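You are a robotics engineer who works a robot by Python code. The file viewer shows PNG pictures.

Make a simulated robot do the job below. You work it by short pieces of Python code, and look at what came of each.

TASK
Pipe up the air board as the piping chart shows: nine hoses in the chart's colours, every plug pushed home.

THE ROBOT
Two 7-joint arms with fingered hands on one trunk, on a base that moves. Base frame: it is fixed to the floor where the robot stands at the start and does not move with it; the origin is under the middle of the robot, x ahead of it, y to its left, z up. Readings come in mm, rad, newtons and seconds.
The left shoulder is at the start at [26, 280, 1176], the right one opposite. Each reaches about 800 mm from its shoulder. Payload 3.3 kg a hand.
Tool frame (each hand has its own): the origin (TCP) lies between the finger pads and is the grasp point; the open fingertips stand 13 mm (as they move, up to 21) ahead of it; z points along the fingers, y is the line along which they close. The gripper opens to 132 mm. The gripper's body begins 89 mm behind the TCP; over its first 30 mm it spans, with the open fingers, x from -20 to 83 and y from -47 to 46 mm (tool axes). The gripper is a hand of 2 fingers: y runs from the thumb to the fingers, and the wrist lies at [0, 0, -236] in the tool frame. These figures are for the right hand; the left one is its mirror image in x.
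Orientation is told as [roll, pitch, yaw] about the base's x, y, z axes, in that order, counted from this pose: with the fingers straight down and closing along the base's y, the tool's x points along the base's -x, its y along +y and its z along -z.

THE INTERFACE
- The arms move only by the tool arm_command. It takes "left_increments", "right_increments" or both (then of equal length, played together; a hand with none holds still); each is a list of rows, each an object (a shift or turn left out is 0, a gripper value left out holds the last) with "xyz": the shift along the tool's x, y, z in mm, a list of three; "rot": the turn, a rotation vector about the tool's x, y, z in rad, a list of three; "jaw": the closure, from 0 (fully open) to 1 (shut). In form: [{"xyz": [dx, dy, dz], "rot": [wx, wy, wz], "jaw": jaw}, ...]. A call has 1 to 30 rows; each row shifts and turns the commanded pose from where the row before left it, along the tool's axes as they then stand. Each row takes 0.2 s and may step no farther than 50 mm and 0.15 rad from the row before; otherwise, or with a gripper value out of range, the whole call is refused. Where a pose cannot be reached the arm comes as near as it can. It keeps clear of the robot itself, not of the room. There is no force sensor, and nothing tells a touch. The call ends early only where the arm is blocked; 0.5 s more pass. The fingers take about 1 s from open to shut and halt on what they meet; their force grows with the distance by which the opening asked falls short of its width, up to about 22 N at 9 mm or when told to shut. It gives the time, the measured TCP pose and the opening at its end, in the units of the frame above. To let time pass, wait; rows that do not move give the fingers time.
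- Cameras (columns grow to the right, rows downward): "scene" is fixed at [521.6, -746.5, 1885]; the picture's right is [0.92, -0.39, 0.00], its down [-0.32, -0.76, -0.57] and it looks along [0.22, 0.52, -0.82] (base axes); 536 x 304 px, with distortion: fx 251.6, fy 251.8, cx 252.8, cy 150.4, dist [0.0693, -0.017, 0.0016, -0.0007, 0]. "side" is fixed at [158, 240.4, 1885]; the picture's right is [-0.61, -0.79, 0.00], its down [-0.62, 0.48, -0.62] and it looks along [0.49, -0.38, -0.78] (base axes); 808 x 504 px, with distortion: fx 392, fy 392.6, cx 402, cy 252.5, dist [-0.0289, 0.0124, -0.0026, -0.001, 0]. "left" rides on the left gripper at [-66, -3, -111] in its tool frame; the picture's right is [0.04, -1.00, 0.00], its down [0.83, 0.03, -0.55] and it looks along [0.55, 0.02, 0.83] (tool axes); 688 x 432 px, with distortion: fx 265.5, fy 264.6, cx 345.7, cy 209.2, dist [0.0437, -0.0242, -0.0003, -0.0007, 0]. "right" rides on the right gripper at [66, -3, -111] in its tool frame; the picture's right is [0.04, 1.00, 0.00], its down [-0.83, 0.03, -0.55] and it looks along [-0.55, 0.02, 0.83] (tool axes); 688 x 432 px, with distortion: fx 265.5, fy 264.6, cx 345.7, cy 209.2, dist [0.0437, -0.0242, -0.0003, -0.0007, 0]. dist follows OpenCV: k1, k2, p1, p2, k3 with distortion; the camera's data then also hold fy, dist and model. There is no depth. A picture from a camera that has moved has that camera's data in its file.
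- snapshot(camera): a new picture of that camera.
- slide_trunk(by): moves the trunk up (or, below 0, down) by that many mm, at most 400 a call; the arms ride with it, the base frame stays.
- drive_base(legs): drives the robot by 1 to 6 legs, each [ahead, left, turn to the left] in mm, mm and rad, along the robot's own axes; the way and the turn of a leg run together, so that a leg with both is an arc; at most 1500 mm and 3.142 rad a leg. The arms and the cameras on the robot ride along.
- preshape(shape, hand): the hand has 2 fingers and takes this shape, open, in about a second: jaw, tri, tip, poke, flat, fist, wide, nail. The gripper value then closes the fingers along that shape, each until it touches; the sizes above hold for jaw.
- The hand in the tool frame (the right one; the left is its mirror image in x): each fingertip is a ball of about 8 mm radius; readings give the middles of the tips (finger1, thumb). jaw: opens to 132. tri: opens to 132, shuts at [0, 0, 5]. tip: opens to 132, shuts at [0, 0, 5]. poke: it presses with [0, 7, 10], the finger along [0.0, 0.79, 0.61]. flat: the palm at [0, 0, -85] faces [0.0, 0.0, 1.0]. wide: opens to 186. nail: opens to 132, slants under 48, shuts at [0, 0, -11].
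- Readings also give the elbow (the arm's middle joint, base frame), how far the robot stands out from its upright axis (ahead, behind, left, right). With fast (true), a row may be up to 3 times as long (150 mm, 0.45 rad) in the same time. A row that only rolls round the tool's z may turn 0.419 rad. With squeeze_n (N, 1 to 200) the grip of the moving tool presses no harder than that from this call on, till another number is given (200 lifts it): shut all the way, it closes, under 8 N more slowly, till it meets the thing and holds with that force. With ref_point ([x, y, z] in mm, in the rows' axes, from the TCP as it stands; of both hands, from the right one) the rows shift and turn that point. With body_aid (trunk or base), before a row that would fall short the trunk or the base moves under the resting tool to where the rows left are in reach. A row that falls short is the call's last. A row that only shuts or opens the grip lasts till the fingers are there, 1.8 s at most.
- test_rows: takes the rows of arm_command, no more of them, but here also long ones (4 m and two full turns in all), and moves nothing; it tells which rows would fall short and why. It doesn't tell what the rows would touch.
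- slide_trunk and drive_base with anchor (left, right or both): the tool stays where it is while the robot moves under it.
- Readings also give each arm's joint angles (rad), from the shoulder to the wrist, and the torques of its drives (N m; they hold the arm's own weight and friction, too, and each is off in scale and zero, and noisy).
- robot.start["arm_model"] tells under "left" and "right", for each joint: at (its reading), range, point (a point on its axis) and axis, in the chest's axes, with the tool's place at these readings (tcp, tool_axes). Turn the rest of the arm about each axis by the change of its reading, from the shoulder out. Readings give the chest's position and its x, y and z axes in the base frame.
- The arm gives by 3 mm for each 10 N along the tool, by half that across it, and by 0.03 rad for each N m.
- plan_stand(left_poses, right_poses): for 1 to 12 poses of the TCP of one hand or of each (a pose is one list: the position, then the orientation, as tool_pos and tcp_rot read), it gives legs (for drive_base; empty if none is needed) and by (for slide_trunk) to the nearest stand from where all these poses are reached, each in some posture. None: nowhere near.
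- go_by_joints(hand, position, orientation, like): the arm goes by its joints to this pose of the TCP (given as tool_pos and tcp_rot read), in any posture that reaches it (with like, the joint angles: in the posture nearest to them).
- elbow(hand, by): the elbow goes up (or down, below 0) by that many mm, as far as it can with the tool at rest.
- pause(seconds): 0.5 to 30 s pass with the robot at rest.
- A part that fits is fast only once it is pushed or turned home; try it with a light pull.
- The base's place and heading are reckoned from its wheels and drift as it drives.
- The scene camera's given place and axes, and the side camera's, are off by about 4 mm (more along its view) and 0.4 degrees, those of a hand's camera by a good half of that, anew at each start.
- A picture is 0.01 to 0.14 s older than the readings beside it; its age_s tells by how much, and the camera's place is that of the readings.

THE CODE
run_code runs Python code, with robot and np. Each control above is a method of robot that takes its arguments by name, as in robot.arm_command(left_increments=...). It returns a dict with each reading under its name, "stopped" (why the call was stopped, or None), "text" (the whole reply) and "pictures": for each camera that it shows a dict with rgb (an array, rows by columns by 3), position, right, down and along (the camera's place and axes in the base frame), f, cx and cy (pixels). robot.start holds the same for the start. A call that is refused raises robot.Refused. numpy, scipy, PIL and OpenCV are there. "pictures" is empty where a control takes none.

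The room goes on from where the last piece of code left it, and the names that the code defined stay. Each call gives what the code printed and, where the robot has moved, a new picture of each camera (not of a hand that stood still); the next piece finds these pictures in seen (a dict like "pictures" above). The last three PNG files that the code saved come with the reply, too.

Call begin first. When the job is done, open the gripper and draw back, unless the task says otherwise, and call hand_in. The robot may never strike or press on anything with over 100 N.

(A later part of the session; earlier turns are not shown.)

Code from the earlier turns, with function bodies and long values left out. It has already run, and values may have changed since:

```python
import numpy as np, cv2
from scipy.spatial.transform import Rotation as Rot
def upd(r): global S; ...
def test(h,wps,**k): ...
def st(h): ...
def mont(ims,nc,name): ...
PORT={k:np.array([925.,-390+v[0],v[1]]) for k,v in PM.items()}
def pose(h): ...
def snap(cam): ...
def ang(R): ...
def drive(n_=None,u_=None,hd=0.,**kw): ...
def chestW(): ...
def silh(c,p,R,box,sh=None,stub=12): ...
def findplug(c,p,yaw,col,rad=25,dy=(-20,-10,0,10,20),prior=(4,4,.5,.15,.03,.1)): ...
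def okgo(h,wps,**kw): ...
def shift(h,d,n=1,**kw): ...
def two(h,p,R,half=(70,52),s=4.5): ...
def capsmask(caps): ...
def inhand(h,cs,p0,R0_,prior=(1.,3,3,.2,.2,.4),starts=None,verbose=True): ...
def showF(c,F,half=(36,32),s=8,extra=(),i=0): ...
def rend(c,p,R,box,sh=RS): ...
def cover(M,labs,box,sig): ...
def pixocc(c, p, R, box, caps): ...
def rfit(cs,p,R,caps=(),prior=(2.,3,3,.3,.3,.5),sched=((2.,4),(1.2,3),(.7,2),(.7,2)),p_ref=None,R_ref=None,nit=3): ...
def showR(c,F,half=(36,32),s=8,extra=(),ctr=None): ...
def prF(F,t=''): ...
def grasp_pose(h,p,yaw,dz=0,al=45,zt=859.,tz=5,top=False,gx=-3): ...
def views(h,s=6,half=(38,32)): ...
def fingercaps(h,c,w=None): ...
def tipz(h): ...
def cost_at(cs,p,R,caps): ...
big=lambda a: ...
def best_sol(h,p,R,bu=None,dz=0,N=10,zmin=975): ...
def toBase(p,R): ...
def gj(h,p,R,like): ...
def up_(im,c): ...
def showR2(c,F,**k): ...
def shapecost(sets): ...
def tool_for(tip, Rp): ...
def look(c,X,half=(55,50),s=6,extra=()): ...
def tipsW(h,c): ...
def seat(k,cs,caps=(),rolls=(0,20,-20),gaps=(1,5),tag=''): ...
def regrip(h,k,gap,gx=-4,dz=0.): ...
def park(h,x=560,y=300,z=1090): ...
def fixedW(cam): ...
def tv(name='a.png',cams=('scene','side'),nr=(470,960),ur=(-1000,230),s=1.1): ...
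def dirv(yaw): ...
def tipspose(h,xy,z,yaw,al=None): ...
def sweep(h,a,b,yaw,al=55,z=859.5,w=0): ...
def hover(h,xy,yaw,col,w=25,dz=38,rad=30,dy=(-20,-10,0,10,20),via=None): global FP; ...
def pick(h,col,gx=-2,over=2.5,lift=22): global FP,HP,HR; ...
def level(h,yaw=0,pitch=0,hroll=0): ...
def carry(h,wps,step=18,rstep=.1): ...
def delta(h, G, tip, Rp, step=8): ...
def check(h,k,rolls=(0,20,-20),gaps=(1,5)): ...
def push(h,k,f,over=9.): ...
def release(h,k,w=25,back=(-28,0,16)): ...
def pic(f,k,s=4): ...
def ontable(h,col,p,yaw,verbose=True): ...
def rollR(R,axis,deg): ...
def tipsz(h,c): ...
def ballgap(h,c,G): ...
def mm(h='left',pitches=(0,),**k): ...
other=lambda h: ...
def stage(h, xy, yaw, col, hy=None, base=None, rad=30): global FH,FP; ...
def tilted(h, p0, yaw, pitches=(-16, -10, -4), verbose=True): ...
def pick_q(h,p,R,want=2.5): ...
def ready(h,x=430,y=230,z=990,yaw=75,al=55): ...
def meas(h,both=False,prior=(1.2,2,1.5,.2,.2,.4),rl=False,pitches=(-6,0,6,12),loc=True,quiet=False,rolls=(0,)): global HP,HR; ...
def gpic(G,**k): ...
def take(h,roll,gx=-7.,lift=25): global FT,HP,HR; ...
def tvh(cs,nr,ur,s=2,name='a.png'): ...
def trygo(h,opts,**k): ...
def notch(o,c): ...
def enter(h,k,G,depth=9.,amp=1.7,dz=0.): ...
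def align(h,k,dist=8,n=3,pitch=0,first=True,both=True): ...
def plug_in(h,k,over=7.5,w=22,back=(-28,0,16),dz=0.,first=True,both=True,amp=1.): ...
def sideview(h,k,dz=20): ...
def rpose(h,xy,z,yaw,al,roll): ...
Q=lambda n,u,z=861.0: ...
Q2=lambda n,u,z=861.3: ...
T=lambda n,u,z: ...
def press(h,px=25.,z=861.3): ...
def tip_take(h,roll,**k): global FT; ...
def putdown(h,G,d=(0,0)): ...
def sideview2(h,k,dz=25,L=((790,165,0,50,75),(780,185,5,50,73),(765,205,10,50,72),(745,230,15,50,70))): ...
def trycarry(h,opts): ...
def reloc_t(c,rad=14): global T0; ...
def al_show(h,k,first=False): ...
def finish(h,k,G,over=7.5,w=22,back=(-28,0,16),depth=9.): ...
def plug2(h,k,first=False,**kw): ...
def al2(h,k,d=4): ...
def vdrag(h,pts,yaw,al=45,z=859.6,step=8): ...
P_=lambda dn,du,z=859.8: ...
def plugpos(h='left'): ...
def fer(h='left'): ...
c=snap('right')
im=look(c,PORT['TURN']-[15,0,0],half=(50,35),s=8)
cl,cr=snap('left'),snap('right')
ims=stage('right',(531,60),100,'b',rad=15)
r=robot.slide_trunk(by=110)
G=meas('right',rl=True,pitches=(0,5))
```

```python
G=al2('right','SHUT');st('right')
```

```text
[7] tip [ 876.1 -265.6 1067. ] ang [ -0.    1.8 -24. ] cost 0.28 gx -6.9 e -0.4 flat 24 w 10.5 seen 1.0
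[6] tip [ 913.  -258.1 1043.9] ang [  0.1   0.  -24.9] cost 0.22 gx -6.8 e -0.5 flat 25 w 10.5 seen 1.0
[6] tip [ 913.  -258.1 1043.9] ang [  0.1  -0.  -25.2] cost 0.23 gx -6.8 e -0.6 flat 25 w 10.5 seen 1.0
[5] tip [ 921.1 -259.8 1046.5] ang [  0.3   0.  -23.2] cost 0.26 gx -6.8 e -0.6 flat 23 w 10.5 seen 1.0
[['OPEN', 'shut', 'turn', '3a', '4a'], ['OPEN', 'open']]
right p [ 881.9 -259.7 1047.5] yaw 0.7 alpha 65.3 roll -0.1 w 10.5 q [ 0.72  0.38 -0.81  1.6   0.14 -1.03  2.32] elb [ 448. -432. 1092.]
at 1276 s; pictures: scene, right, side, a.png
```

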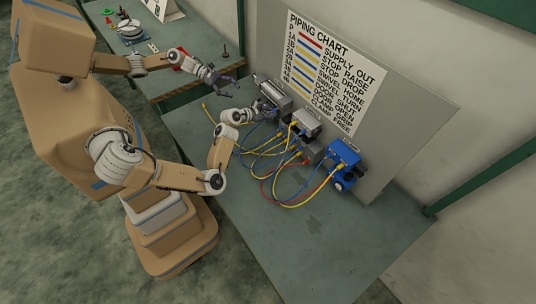

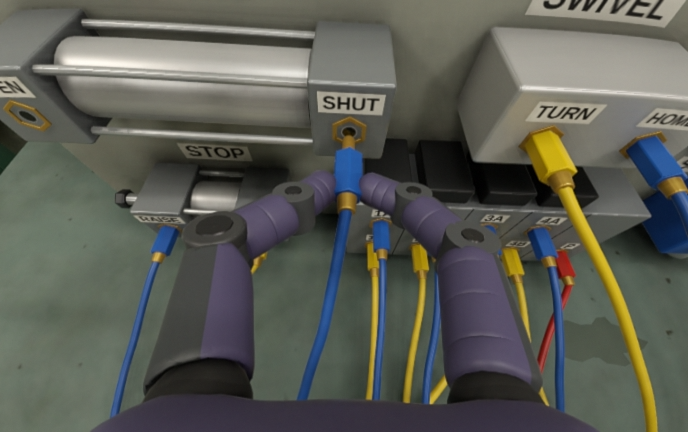

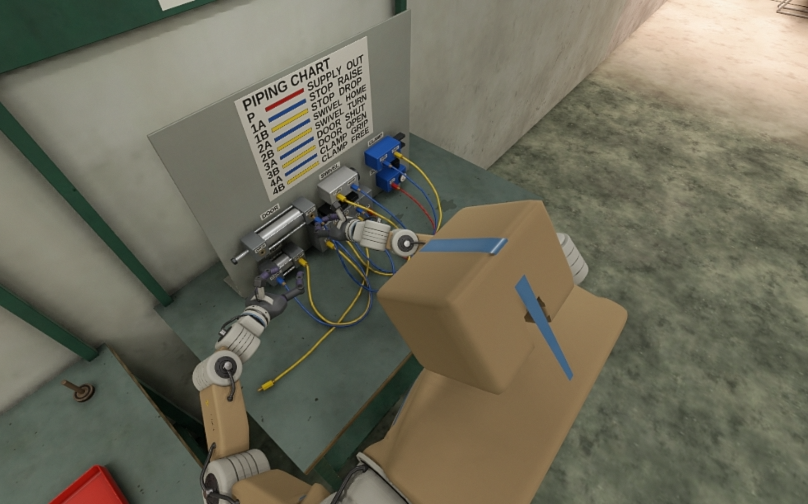

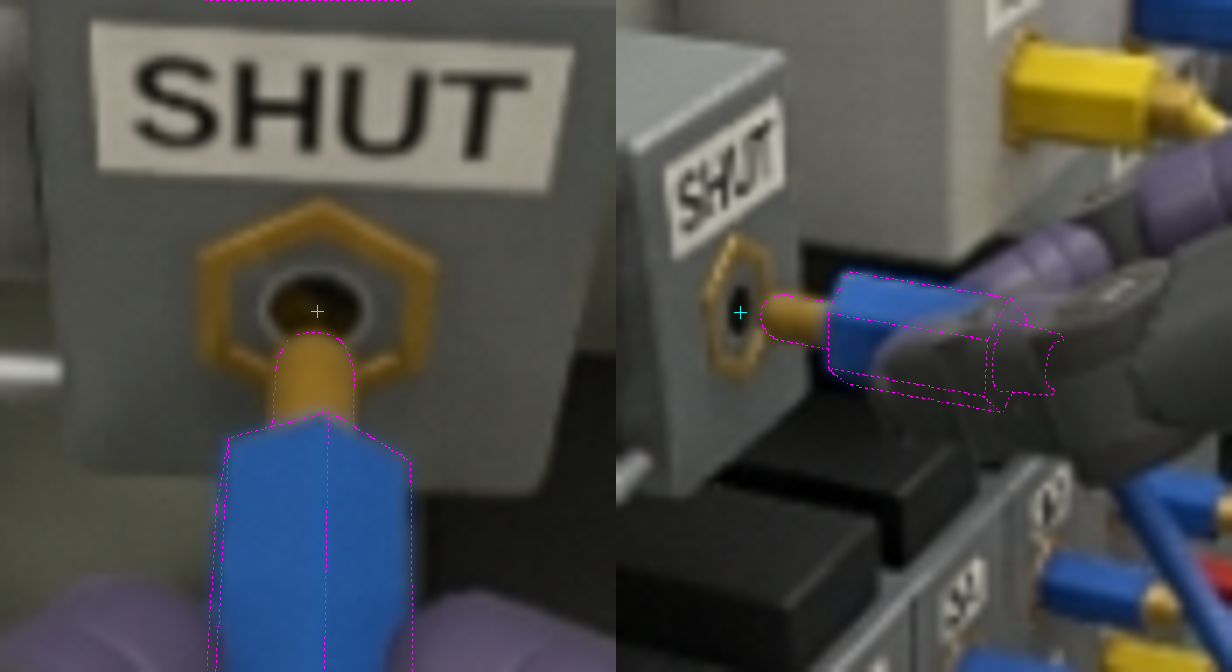

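```python
finish('right','SHUT',G)
```

```text
[3] SHUT gap 6.5 off [-0.1 -0. ] ang [  0.8  -1.  -22.1] cost 0.16
    tips-port [-26.9   0.5   0.3] w 10.6
[3] SHUT gap 0.1 off [ 0. -0.] ang [  0.5  -0.7 -22. ] cost 0.23
    tips-port [-18.9   0.8  -0.5] w 11.6
[5] SHUT gap 0.0 off [ 0.1 -0. ] ang [  0.4  -0.6 -23.1] cost 0.17
    tips-port [-45.   -1.2  15.9] w 21.4
right p [ 876.6 -261.4 1064.2] yaw 0.5 alpha 65.1 roll -0.0 w 21.4 q [ 0.72  0.38 -0.77  1.66  0.1  -1.08  2.32] elb [ 446. -438. 1094.]
at 1282 s; pictures: scene, right, side, a.png
```

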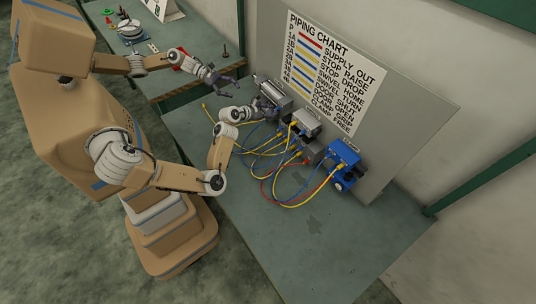

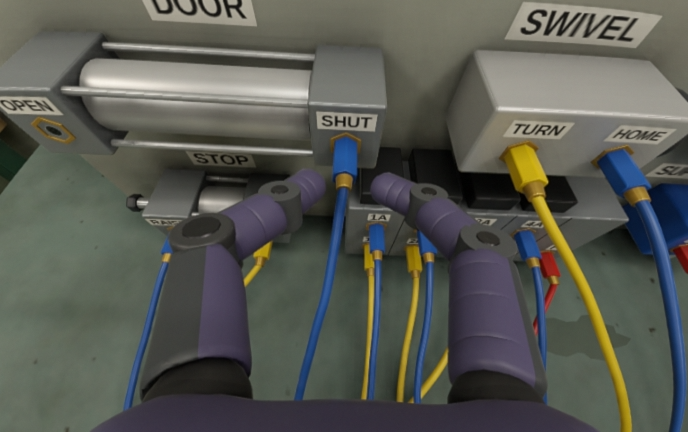

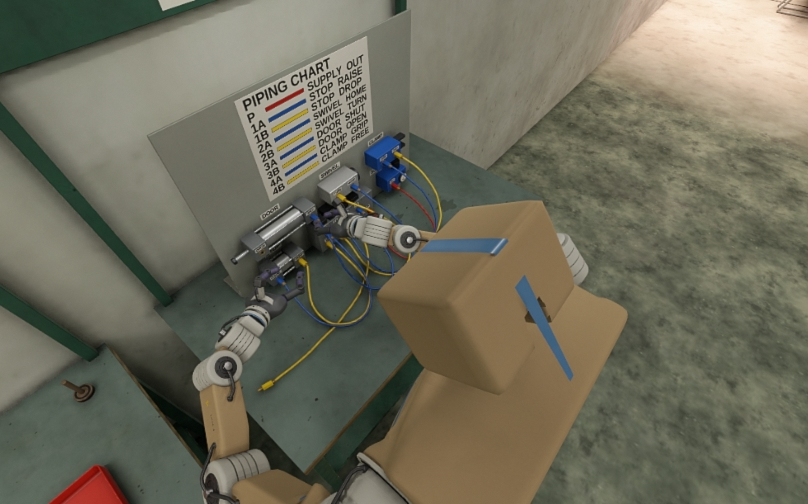

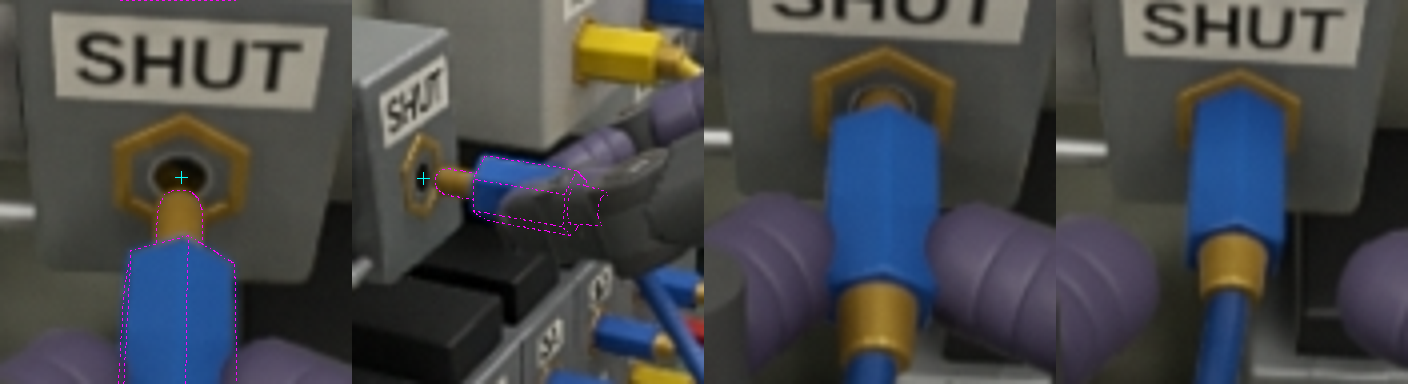

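```python
shift('right',[-25,0,45],2)
c=snap('left');im=look(c,PORT['SHUT']-[15,0,0],half=(50,35),s=8);mont([im],1,'b.png')
ready('left',400,270,1130); ready('right',380,230,1130)
drive(225,140); COL='y'
r=robot.slide_trunk(by=-110); upd(r); print(r['stopped'],chestW()[0])
ims=stage('right',(712,140),76,'y',hy=-92,rad=20); mont(ims,2,'a.png')
```

```text
left p [ 640.   206.4 1128.5] yaw -75.3 alpha 55.5 roll -0.3 w 49.7 q [ 1.    1.2  -0.65  1.8  -1.24  0.54  2.53] elb [ 363.  477. 1244.]
right p [ 618.6 -294.5 1130.1] yaw 75.1 alpha 55.2 roll -0.3 w 21.4 q [ 0.75  1.07 -0.26  2.   -1.37  0.39  2.69] elb [ 374. -598. 1204.]
base [223.56 144.37   0.  ]
None [ 236.8   144.11 1179.73]
plug sc 0.90 [712.4 134.7 857. ] [74.2 -0.8 -0. ] med 0.20 inl 73/98
plug sc 0.91 [712.8 135.  857. ] [74.3 -1.2 -0.5] med 0.20 inl 70/88
right p [707.3 115.9 902.3] yaw 76.1 alpha 52.0 roll -0.2 w 21.4 q [ 1.04  0.45 -0.91  1.49 -1.08 -0.08  2.52] elb [ 480. -241. 1047.]
left p [729.2 192.7 896.7] yaw -93.9 alpha 50.0 roll 0.1 w 0.1 q [ 1.39  0.27 -1.34  0.81 -1.16  0.52  2.06] elb [ 523.  474. 1125.]
at 1300 s; pictures: scene, right, left, side, b.png, a.png
```

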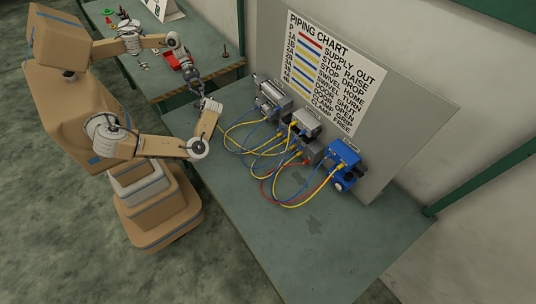

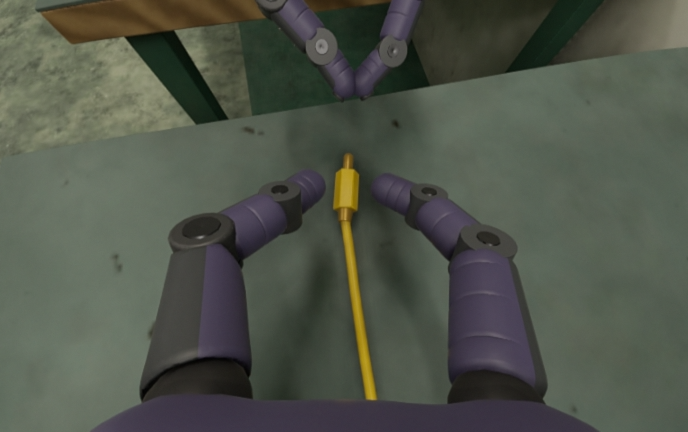

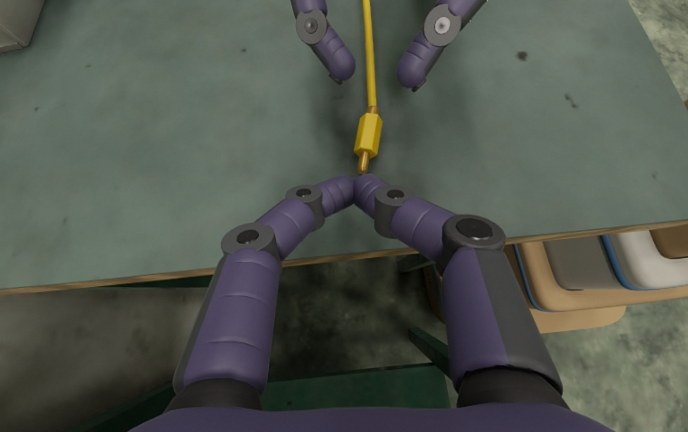

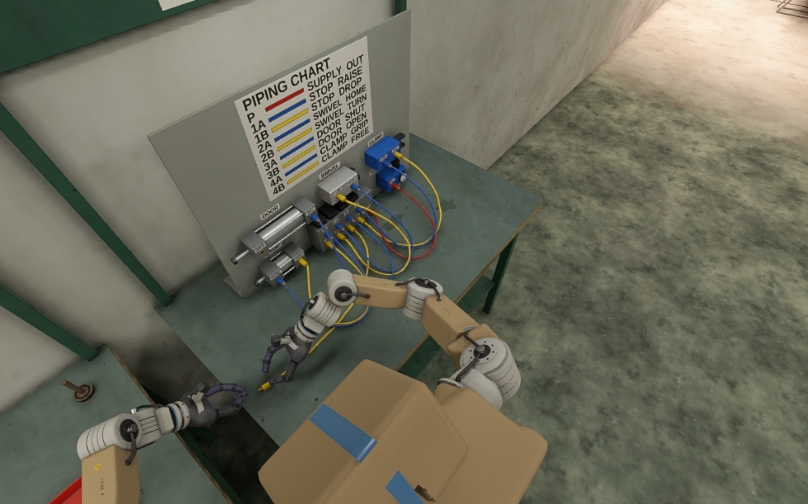

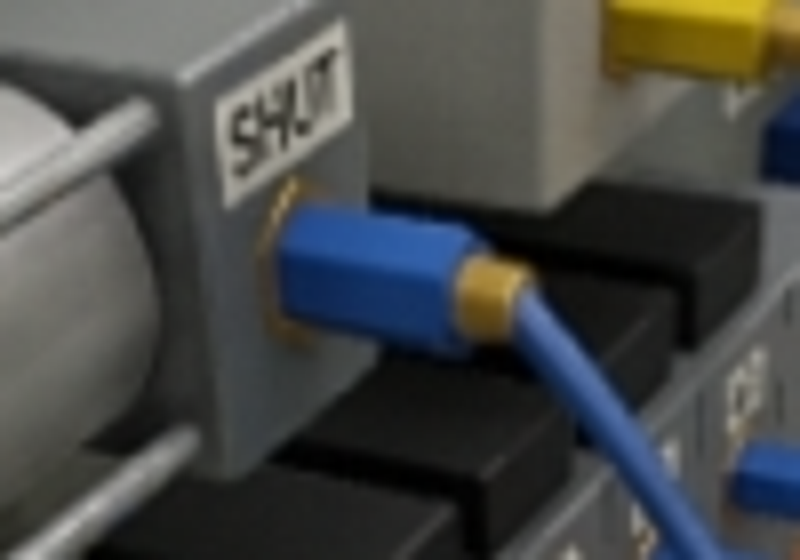

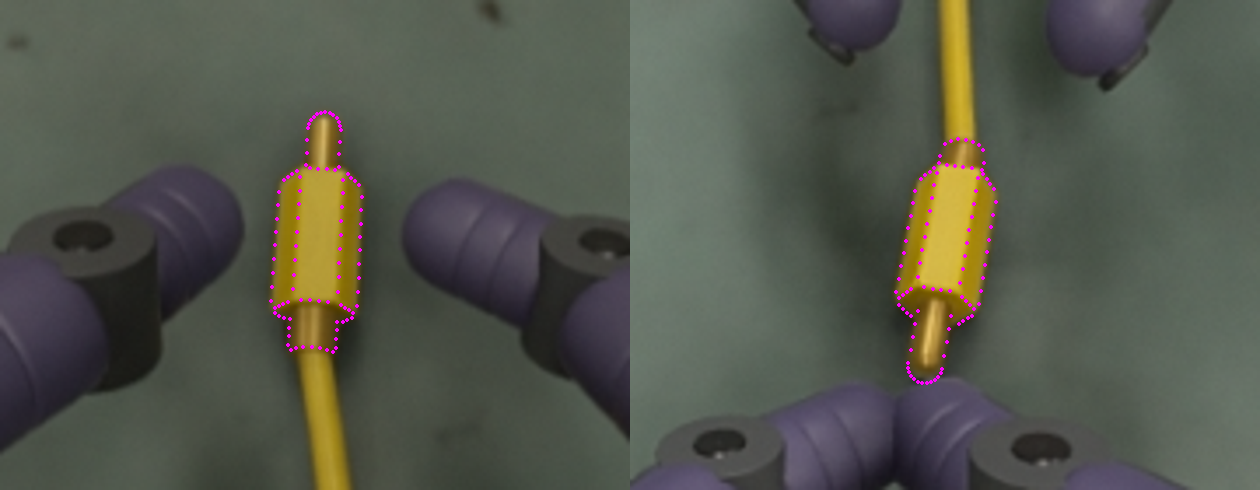

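```python
p,R=pose('left');tg=FH['p']+25*dirv(74.3);tg[2]=859
d=tg-tipsW('left',FH['c']);t=test('left',[(p+d,R)]);print(t['text'][:300])
if 'fall short' not in t['text'] or 'no row' in t['text']:
    G=tip_take('right',12)
```

```text
every row is in reach
left fingertips at the last pose, as now bent (base frame): [[650.0, 328.0, 859.0], [639.0, 327.0, 860.0]]
notch x 353.5 off -1.2
helper tips [720.6 159.8 862.7] want [719.6 159. ] dtorque [-0.88 -0.72 -0.32]
tilted [712.9 135.7 860.4] [ 78.1 -15.6  -0.4] cost 0.14 slide z 0.5
tilted [713.1 134.6 860.4] [ 77.6 -15.5   1.7] cost 0.12 slide z 2.1
tips-target [-1.5 -1.   0.2]
[0] tip [717.3 163.1 875.9] ang [ 78.6 -14.6  -5.8] cost 0.17 gx -9.2 e 0.6 flat 17 w 11.6 seen 1.0
[0] tip [717.6 161.7 877.1] ang [ 78.8 -16.2  -6.8] cost 0.26 gx -7.6 e -1.3 flat 18 w 11.6 seen 1.0
at 1309 s; pictures: scene, right, left, side, a.png
```

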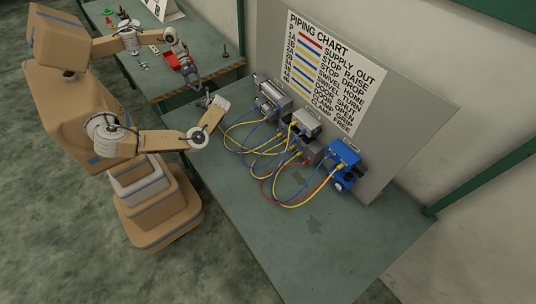

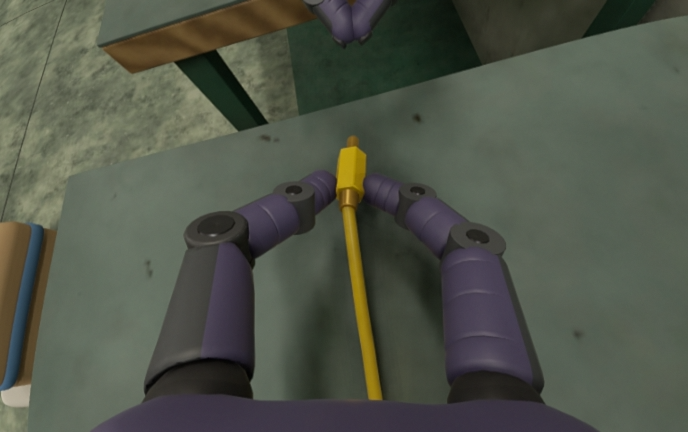

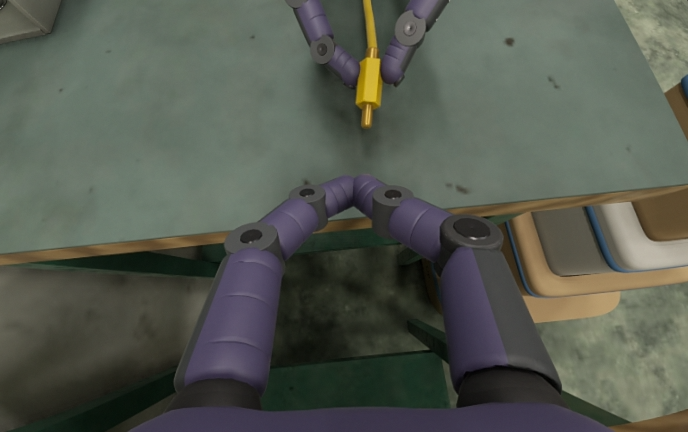

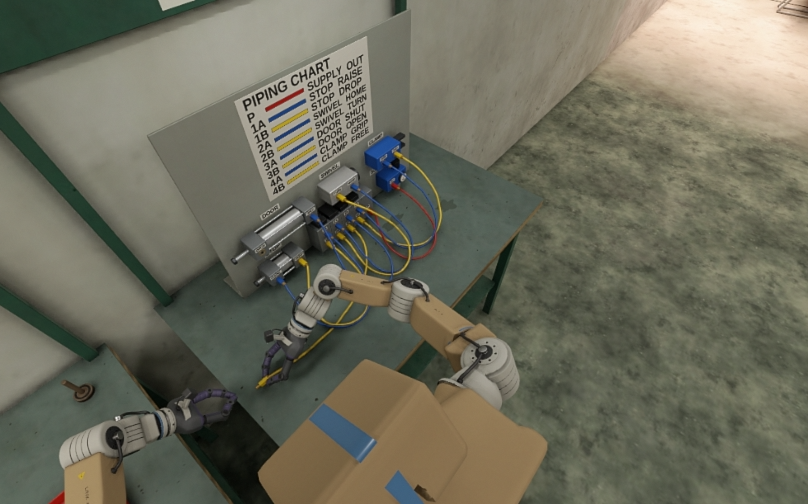

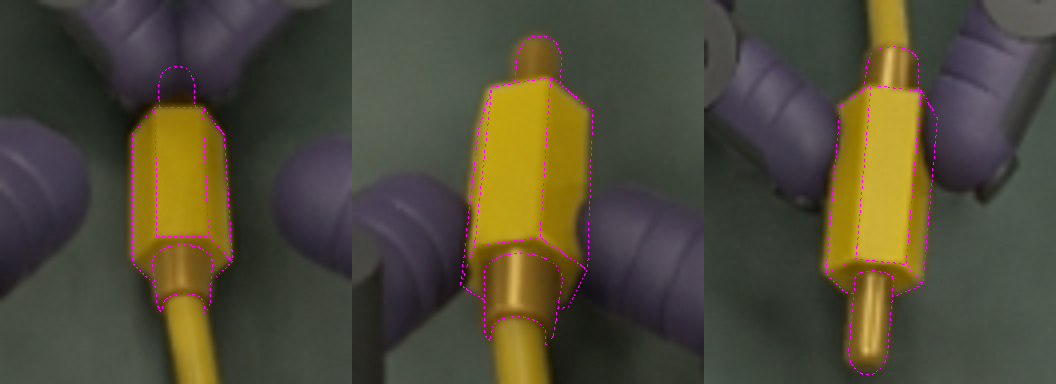

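```python
ready('left',410,250,1010)
carry('right',[(708,100,920,76),(710,35,965,68)])
r=robot.slide_trunk(by=110,anchor='right'); upd(r); print(r['stopped'],chestW()[0])
drive(232,120,anchor='right')
trycarry('right',[[(765,-30,1015,48)],[(775,-30,1010,52)]])
G=meas('right',pitches=(0,5,10),loc=False)
```

```text
left p [ 630.9  393.4 1008.6] yaw -75.0 alpha 54.9 roll -0.0 w 0.1 q [ 1.07  1.22 -0.78  1.89 -1.1   0.5   2.63] elb [ 353.  687. 1137.]
right p [703.3  23.  964.9] yaw 71.3 alpha 68.0 roll -0.3 w 11.7 q [ 0.79  0.74 -0.6   1.69 -0.99  0.18  2.48] elb [ 415. -319. 1033.]
None [ 232.85  144.8  1284.83]
base [232.9  119.41   0.  ]
right p [ 754.5  -38.8 1017.4] yaw 50.7 alpha 67.9 roll -0.2 w 11.8 q [ 0.54  0.73 -0.55  1.72 -0.7  -0.1   2.46] elb [ 384. -345. 1105.]
[0] tip [ 782.6   -8.7 1015.5] ang [ 49.8  -0.4 -21.5] cost 0.22 gx -7.4 e -1.1 flat 22 w 11.8 seen 0.9
at 1319 s; pictures: scene, right, left, side
```

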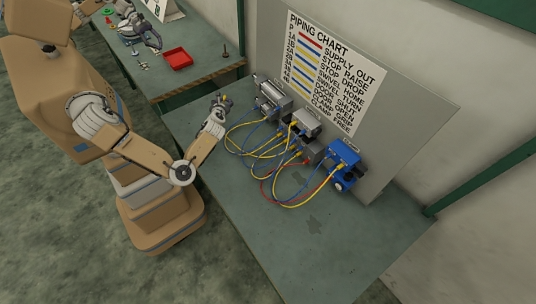

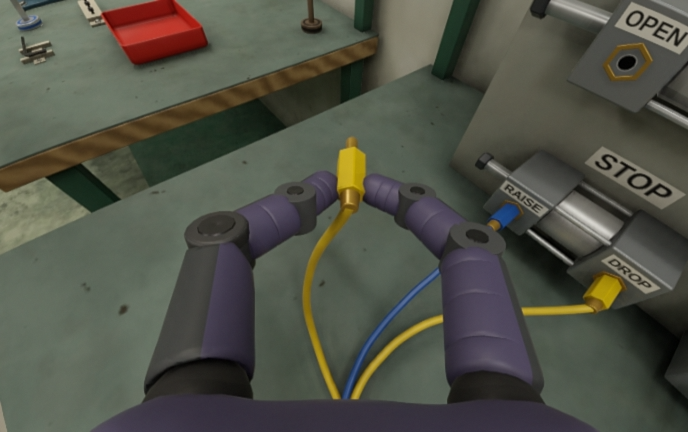

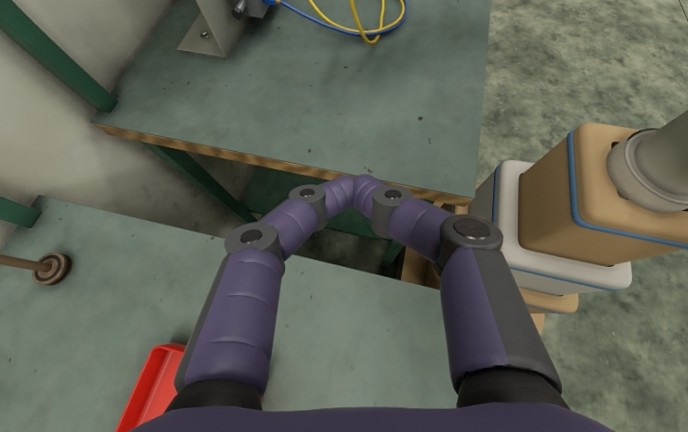

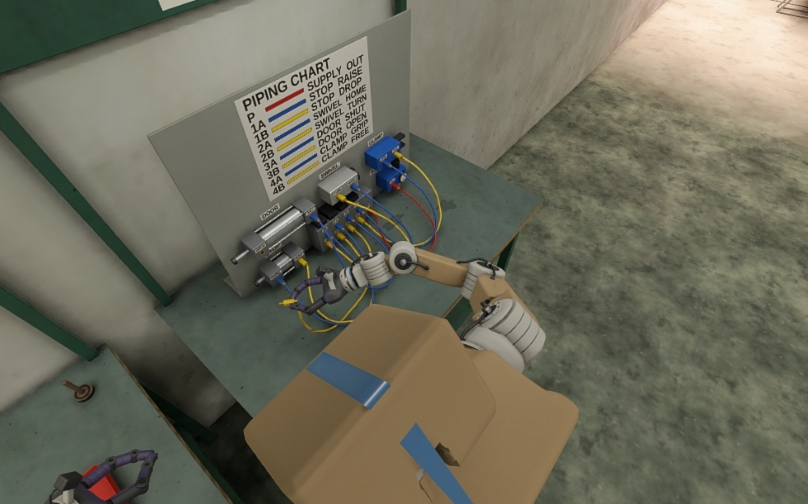

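```python
trycarry('right',[[(810,-68,1045,22),(845,-80,1056,0)],[(825,-68,1045,25),(850,-80,1056,0)]])
sideview('right','OPEN',dz=25)
c=reloc_t(snap('right'))
G=meas('right',pitches=(0,5,10)); mont([gpic(G)],1,'a.png')
```

```text
right p [ 834.8  -77.9 1055.3] yaw 1.3 alpha 68.4 roll -0.3 w 11.3 q [ 0.6   0.42 -0.84  1.81  0.39 -1.07  2.12] elb [ 414. -262. 1071.]
left p [ 797.9  110.1 1073.9] yaw -62.2 alpha 75.0 roll 0.1 w 49.1 q [ 0.88  0.32 -0.76  1.34 -0.69 -0.04  2.36] elb [ 472.  473. 1120.]
pnp right 4 d [ 1.5 -2.3  1.2 -0.8  0.2 -2.9] rms 0.02
t [ 1.3 -2.6  0. ] ['OPEN', 'open', 'shut', '1a']
[4] tip [ 875.9  -82.1 1055.8] ang [  0.9   0.1 -22.3] cost 0.23 gx -6.7 e -1.9 flat 23 w 11.3 seen 1.0
at 1325 s; pictures: scene, right, left, side, a.png
```

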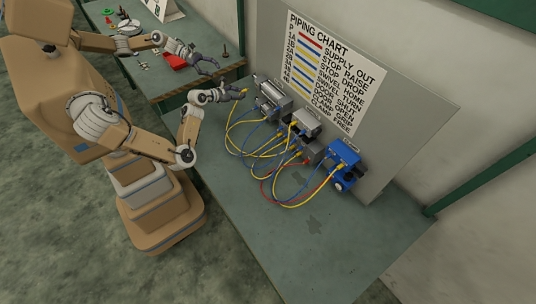

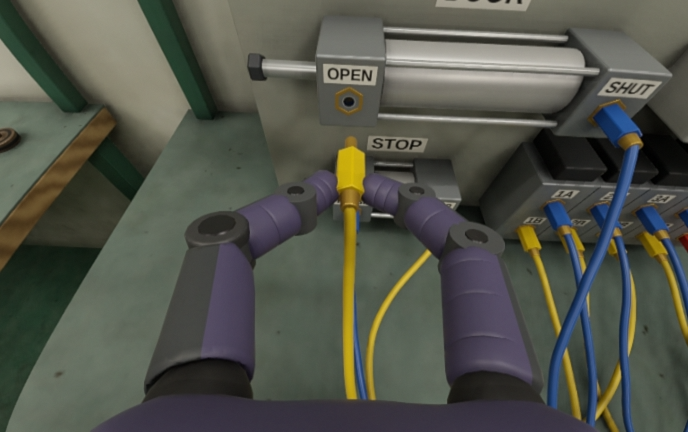

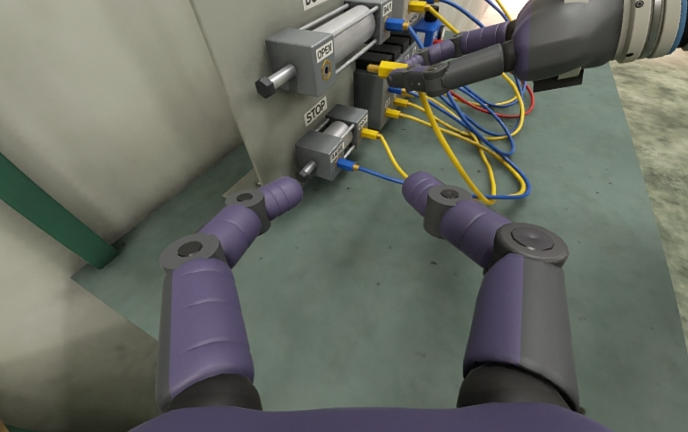

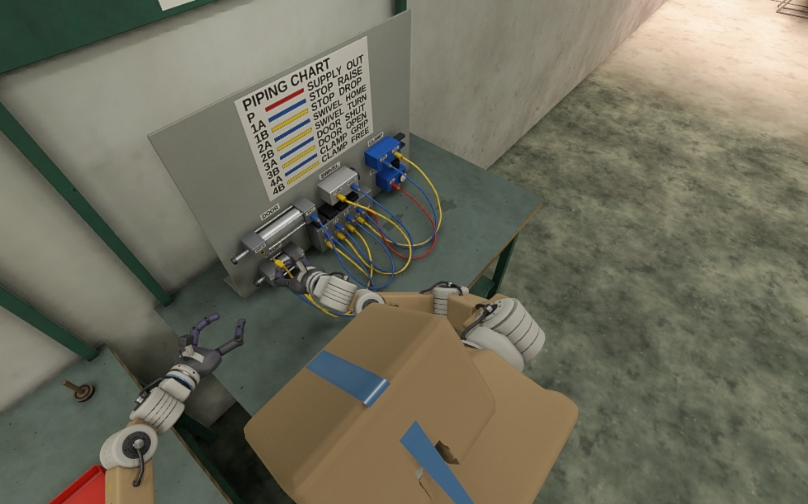

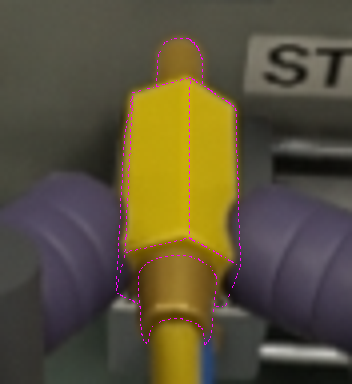

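```python
G=al2('right','OPEN');st('right')
```

```text
[4] tip [ 876.8  -82.1 1055. ] ang [  1.    0.3 -23.5] cost 0.31 gx -7.6 e -0.9 flat 24 w 11.3 seen 1.0
[3] tip [ 913.5  -80.5 1045.9] ang [  0.1  -0.1 -24.1] cost 0.30 gx -7.7 e -0.9 flat 24 w 11.3 seen 1.0
[3] tip [ 913.5  -80.5 1045.8] ang [  0.2  -0.3 -24.3] cost 0.29 gx -7.7 e -0.9 flat 25 w 11.3 seen 1.0
[2] tip [ 921.3  -79.  1047.4] ang [  0.3  -0.  -24.7] cost 0.32 gx -7.5 e -1.1 flat 25 w 11.3 seen 1.0
[2] tip [ 920.7  -80.3 1045.7] ang [  0.3  -0.1 -24.4] cost 0.33 gx -7.6 e -1.0 flat 25 w 11.3 seen 1.0
[['open', '1a'], None]
right p [ 880.5  -79.4 1045.2] yaw 0.1 alpha 68.2 roll -0.3 w 11.3 q [ 0.68  0.33 -0.8   1.58  0.29 -0.96  2.17] elb [ 437. -238. 1076.]
at 1327 s; pictures: scene, right, side, a.png
```

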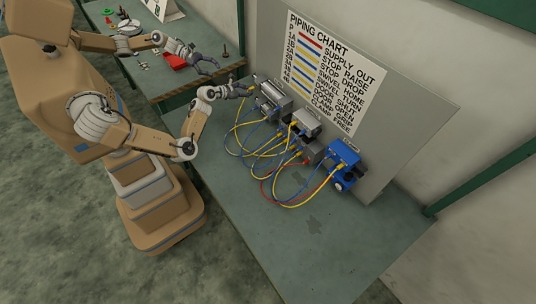

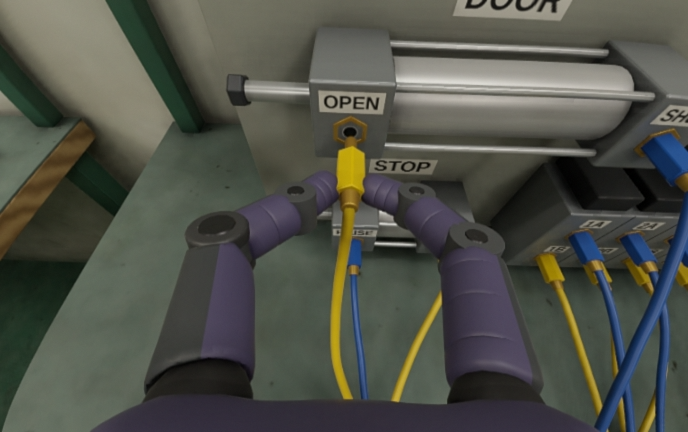

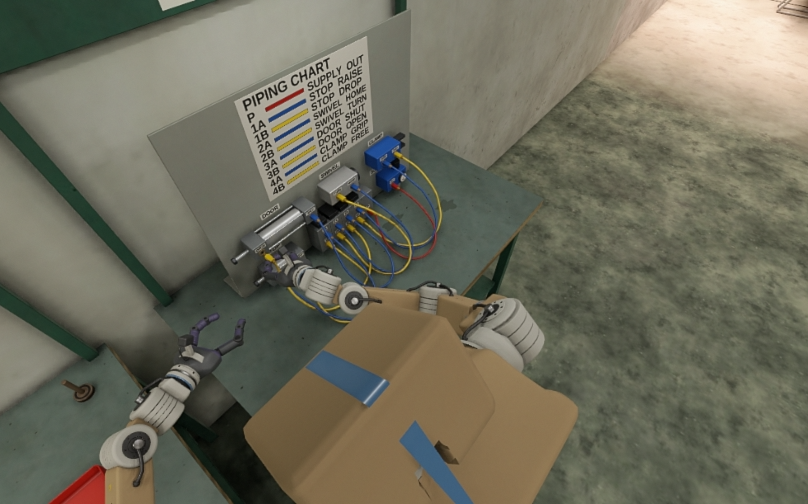

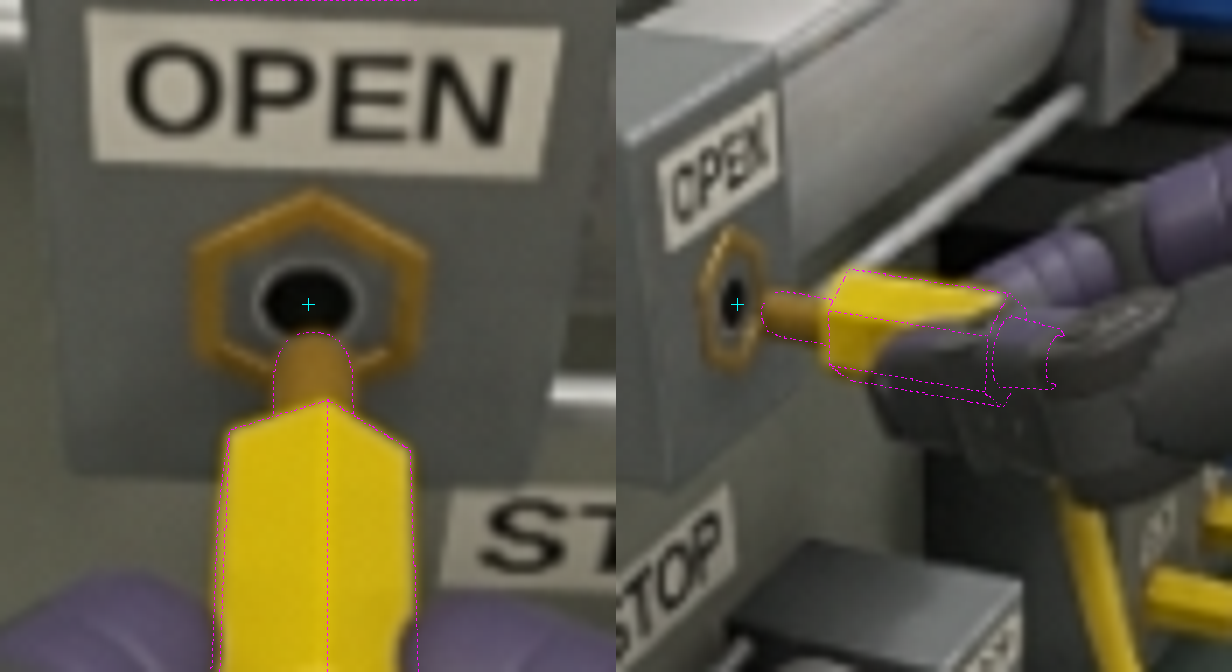

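```python
finish('right','OPEN',G)
```

```text
[1] OPEN gap 14.2 off [-0.1 -0. ] ang [ -1.3  -2.5 -25. ] cost 0.23
    tips-port [-33.4   1.9  -1.1] w 12.0
did not enter cleanly
right p [ 887.7  -77.6 1046.7] yaw 0.2 alpha 68.1 roll -0.2 w 12.0 q [ 0.69  0.31 -0.78  1.52  0.26 -0.94  2.18] elb [ 439. -231. 1081.]
at 1329 s; pictures: scene, right, side, a.png
```

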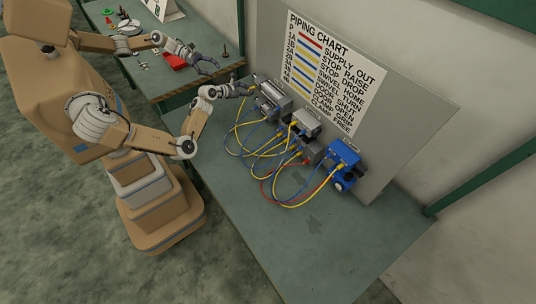

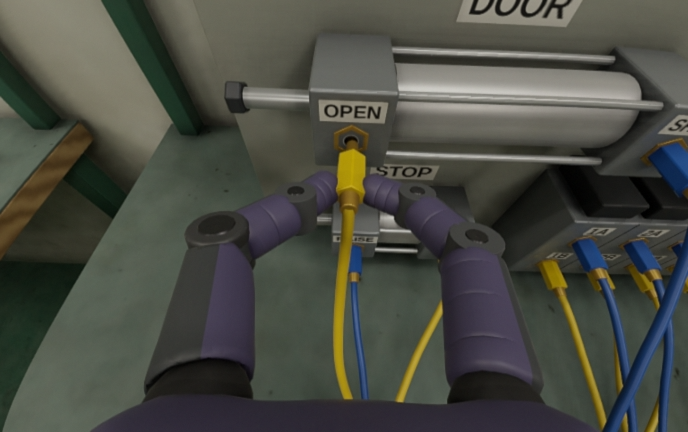

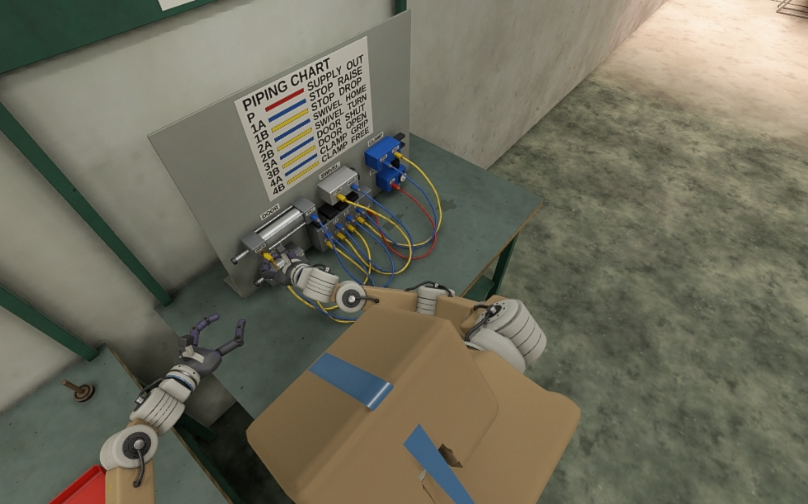

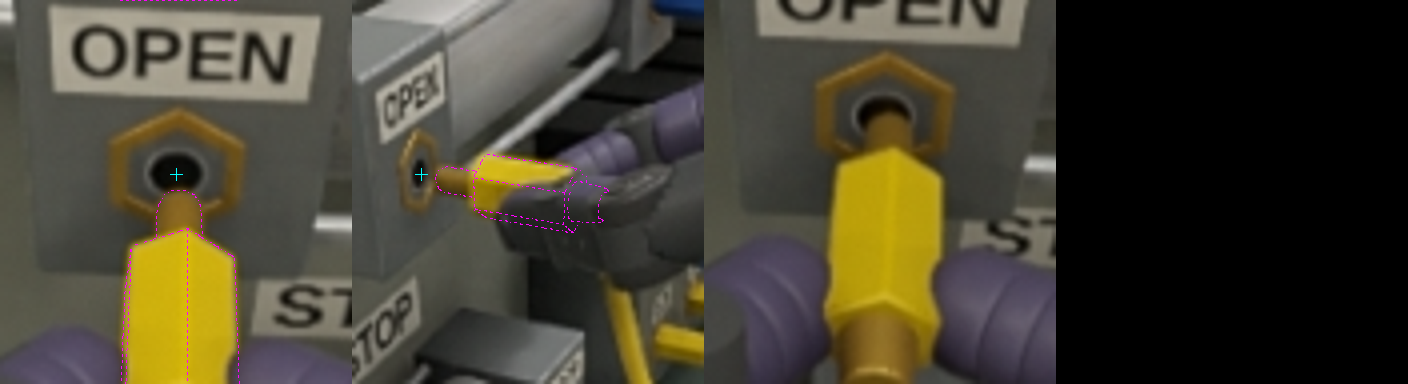

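```python
shift('right',[-9,0,0],3)
k='OPEN';P0=PORT[k].copy()
G=meas('right',both=True,pitches=(-3,0,3))
a=ang(G['R']);Rp=Rot.from_rotvec(np.cross(G['R'][:,0],[1,0,0])).as_matrix()@G['R']
delta('right',G,P0+[-3.5,0,1.0],Rp)
G=meas('right',both=True,pitches=(0,3));print([c.get('ks') for c in G['cs']])
mont([gpic(G,extra=[PORT[k]],ctr=G['tip'],s=7),showR2(G['cs'][1],G,s=14,half=(26,24),extra=[PORT[k]],ctr=G['tip'])],2,'a.png')
```

```text
[2] tip [ 925.4  -79.8 1045.4] ang [ -0.2  -0.8 -25.4] cost 0.35 gx -7.2 e -1.2 flat 26 w 11.9 seen 1.0
[2] tip [ 921.   -80.7 1046.6] ang [ -0.3  -0.3 -25. ] cost 0.33 gx -7.2 e -1.2 flat 25 w 11.9 seen 1.0
[['open', '1a'], None]
at 1330 s; pictures: scene, right, side, a.png
```

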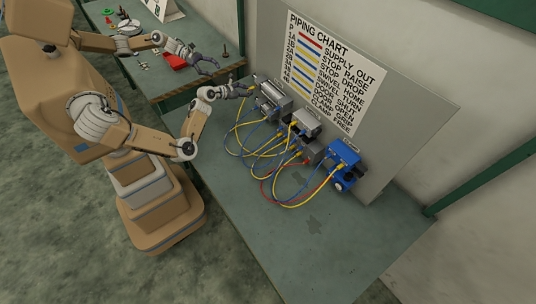

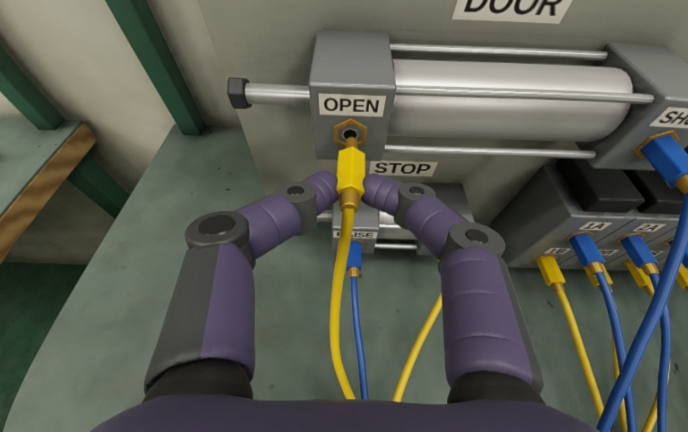

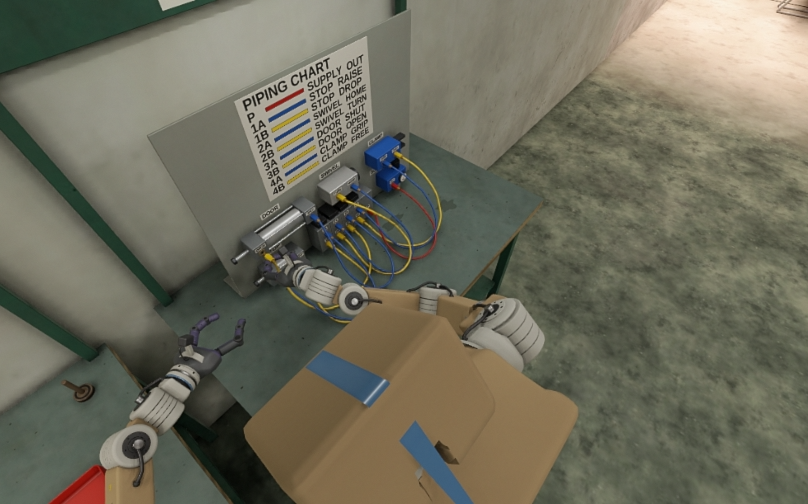

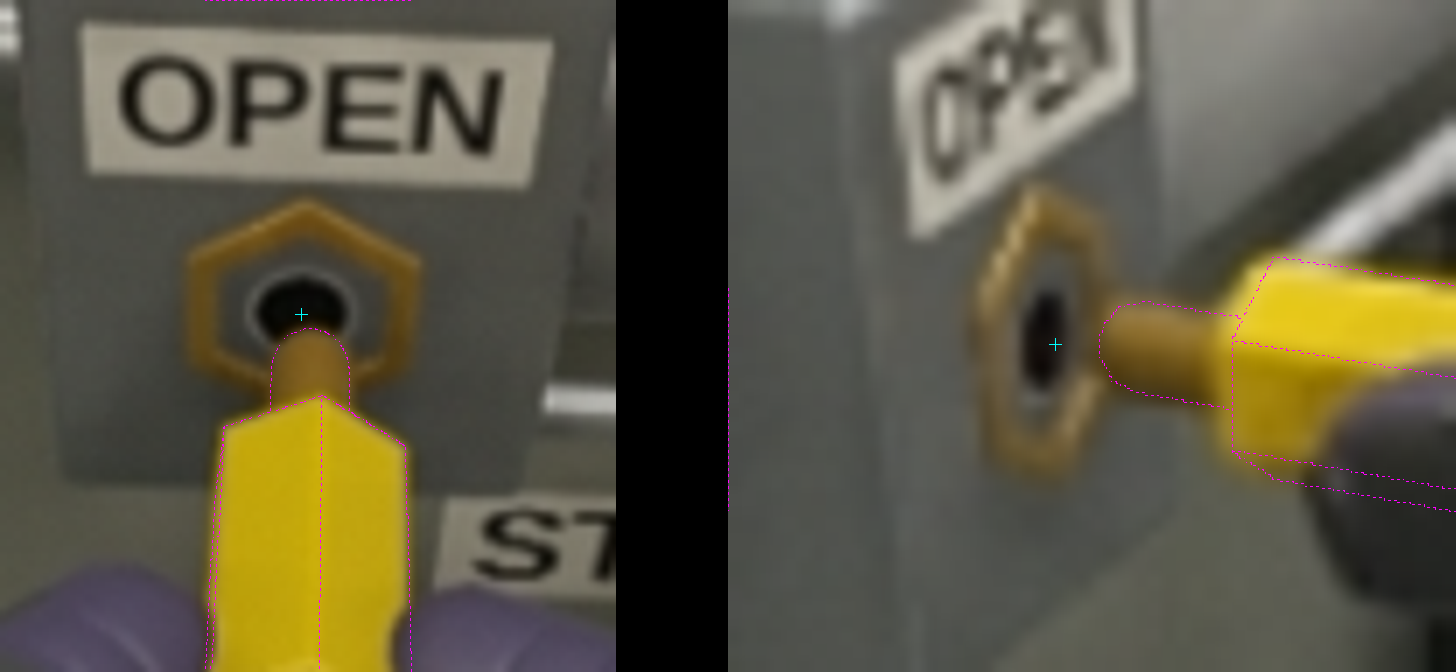

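```python
G['tip']=np.array([920.7,-80.6,1045.8])
finish('right','OPEN',G)
```

```text
[2] OPEN gap 8.0 off [ 0.1 -0. ] ang [  0.4   0.5 -24.3] cost 0.26
    tips-port [-28.9   2.   -0.7] w 11.9
[1] OPEN gap 0.4 off [ 0. -0.] ang [  0.4  -0.3 -23.8] cost 0.27
    tips-port [-18.6   2.1  -1.8] w 12.1
[2] OPEN gap 0.5 off [-0.  0.] ang [  0.   -0.3 -24.6] cost 0.20
    tips-port [-44.7   0.5  15.2] w 21.9
right p [ 878.1  -79.2 1062.7] yaw 0.2 alpha 68.5 roll -0.4 w 21.9 q [ 0.68  0.34 -0.78  1.63  0.29 -1.    2.15] elb [ 437. -240. 1080.]
at 1336 s; pictures: scene, right, side, a.png
```

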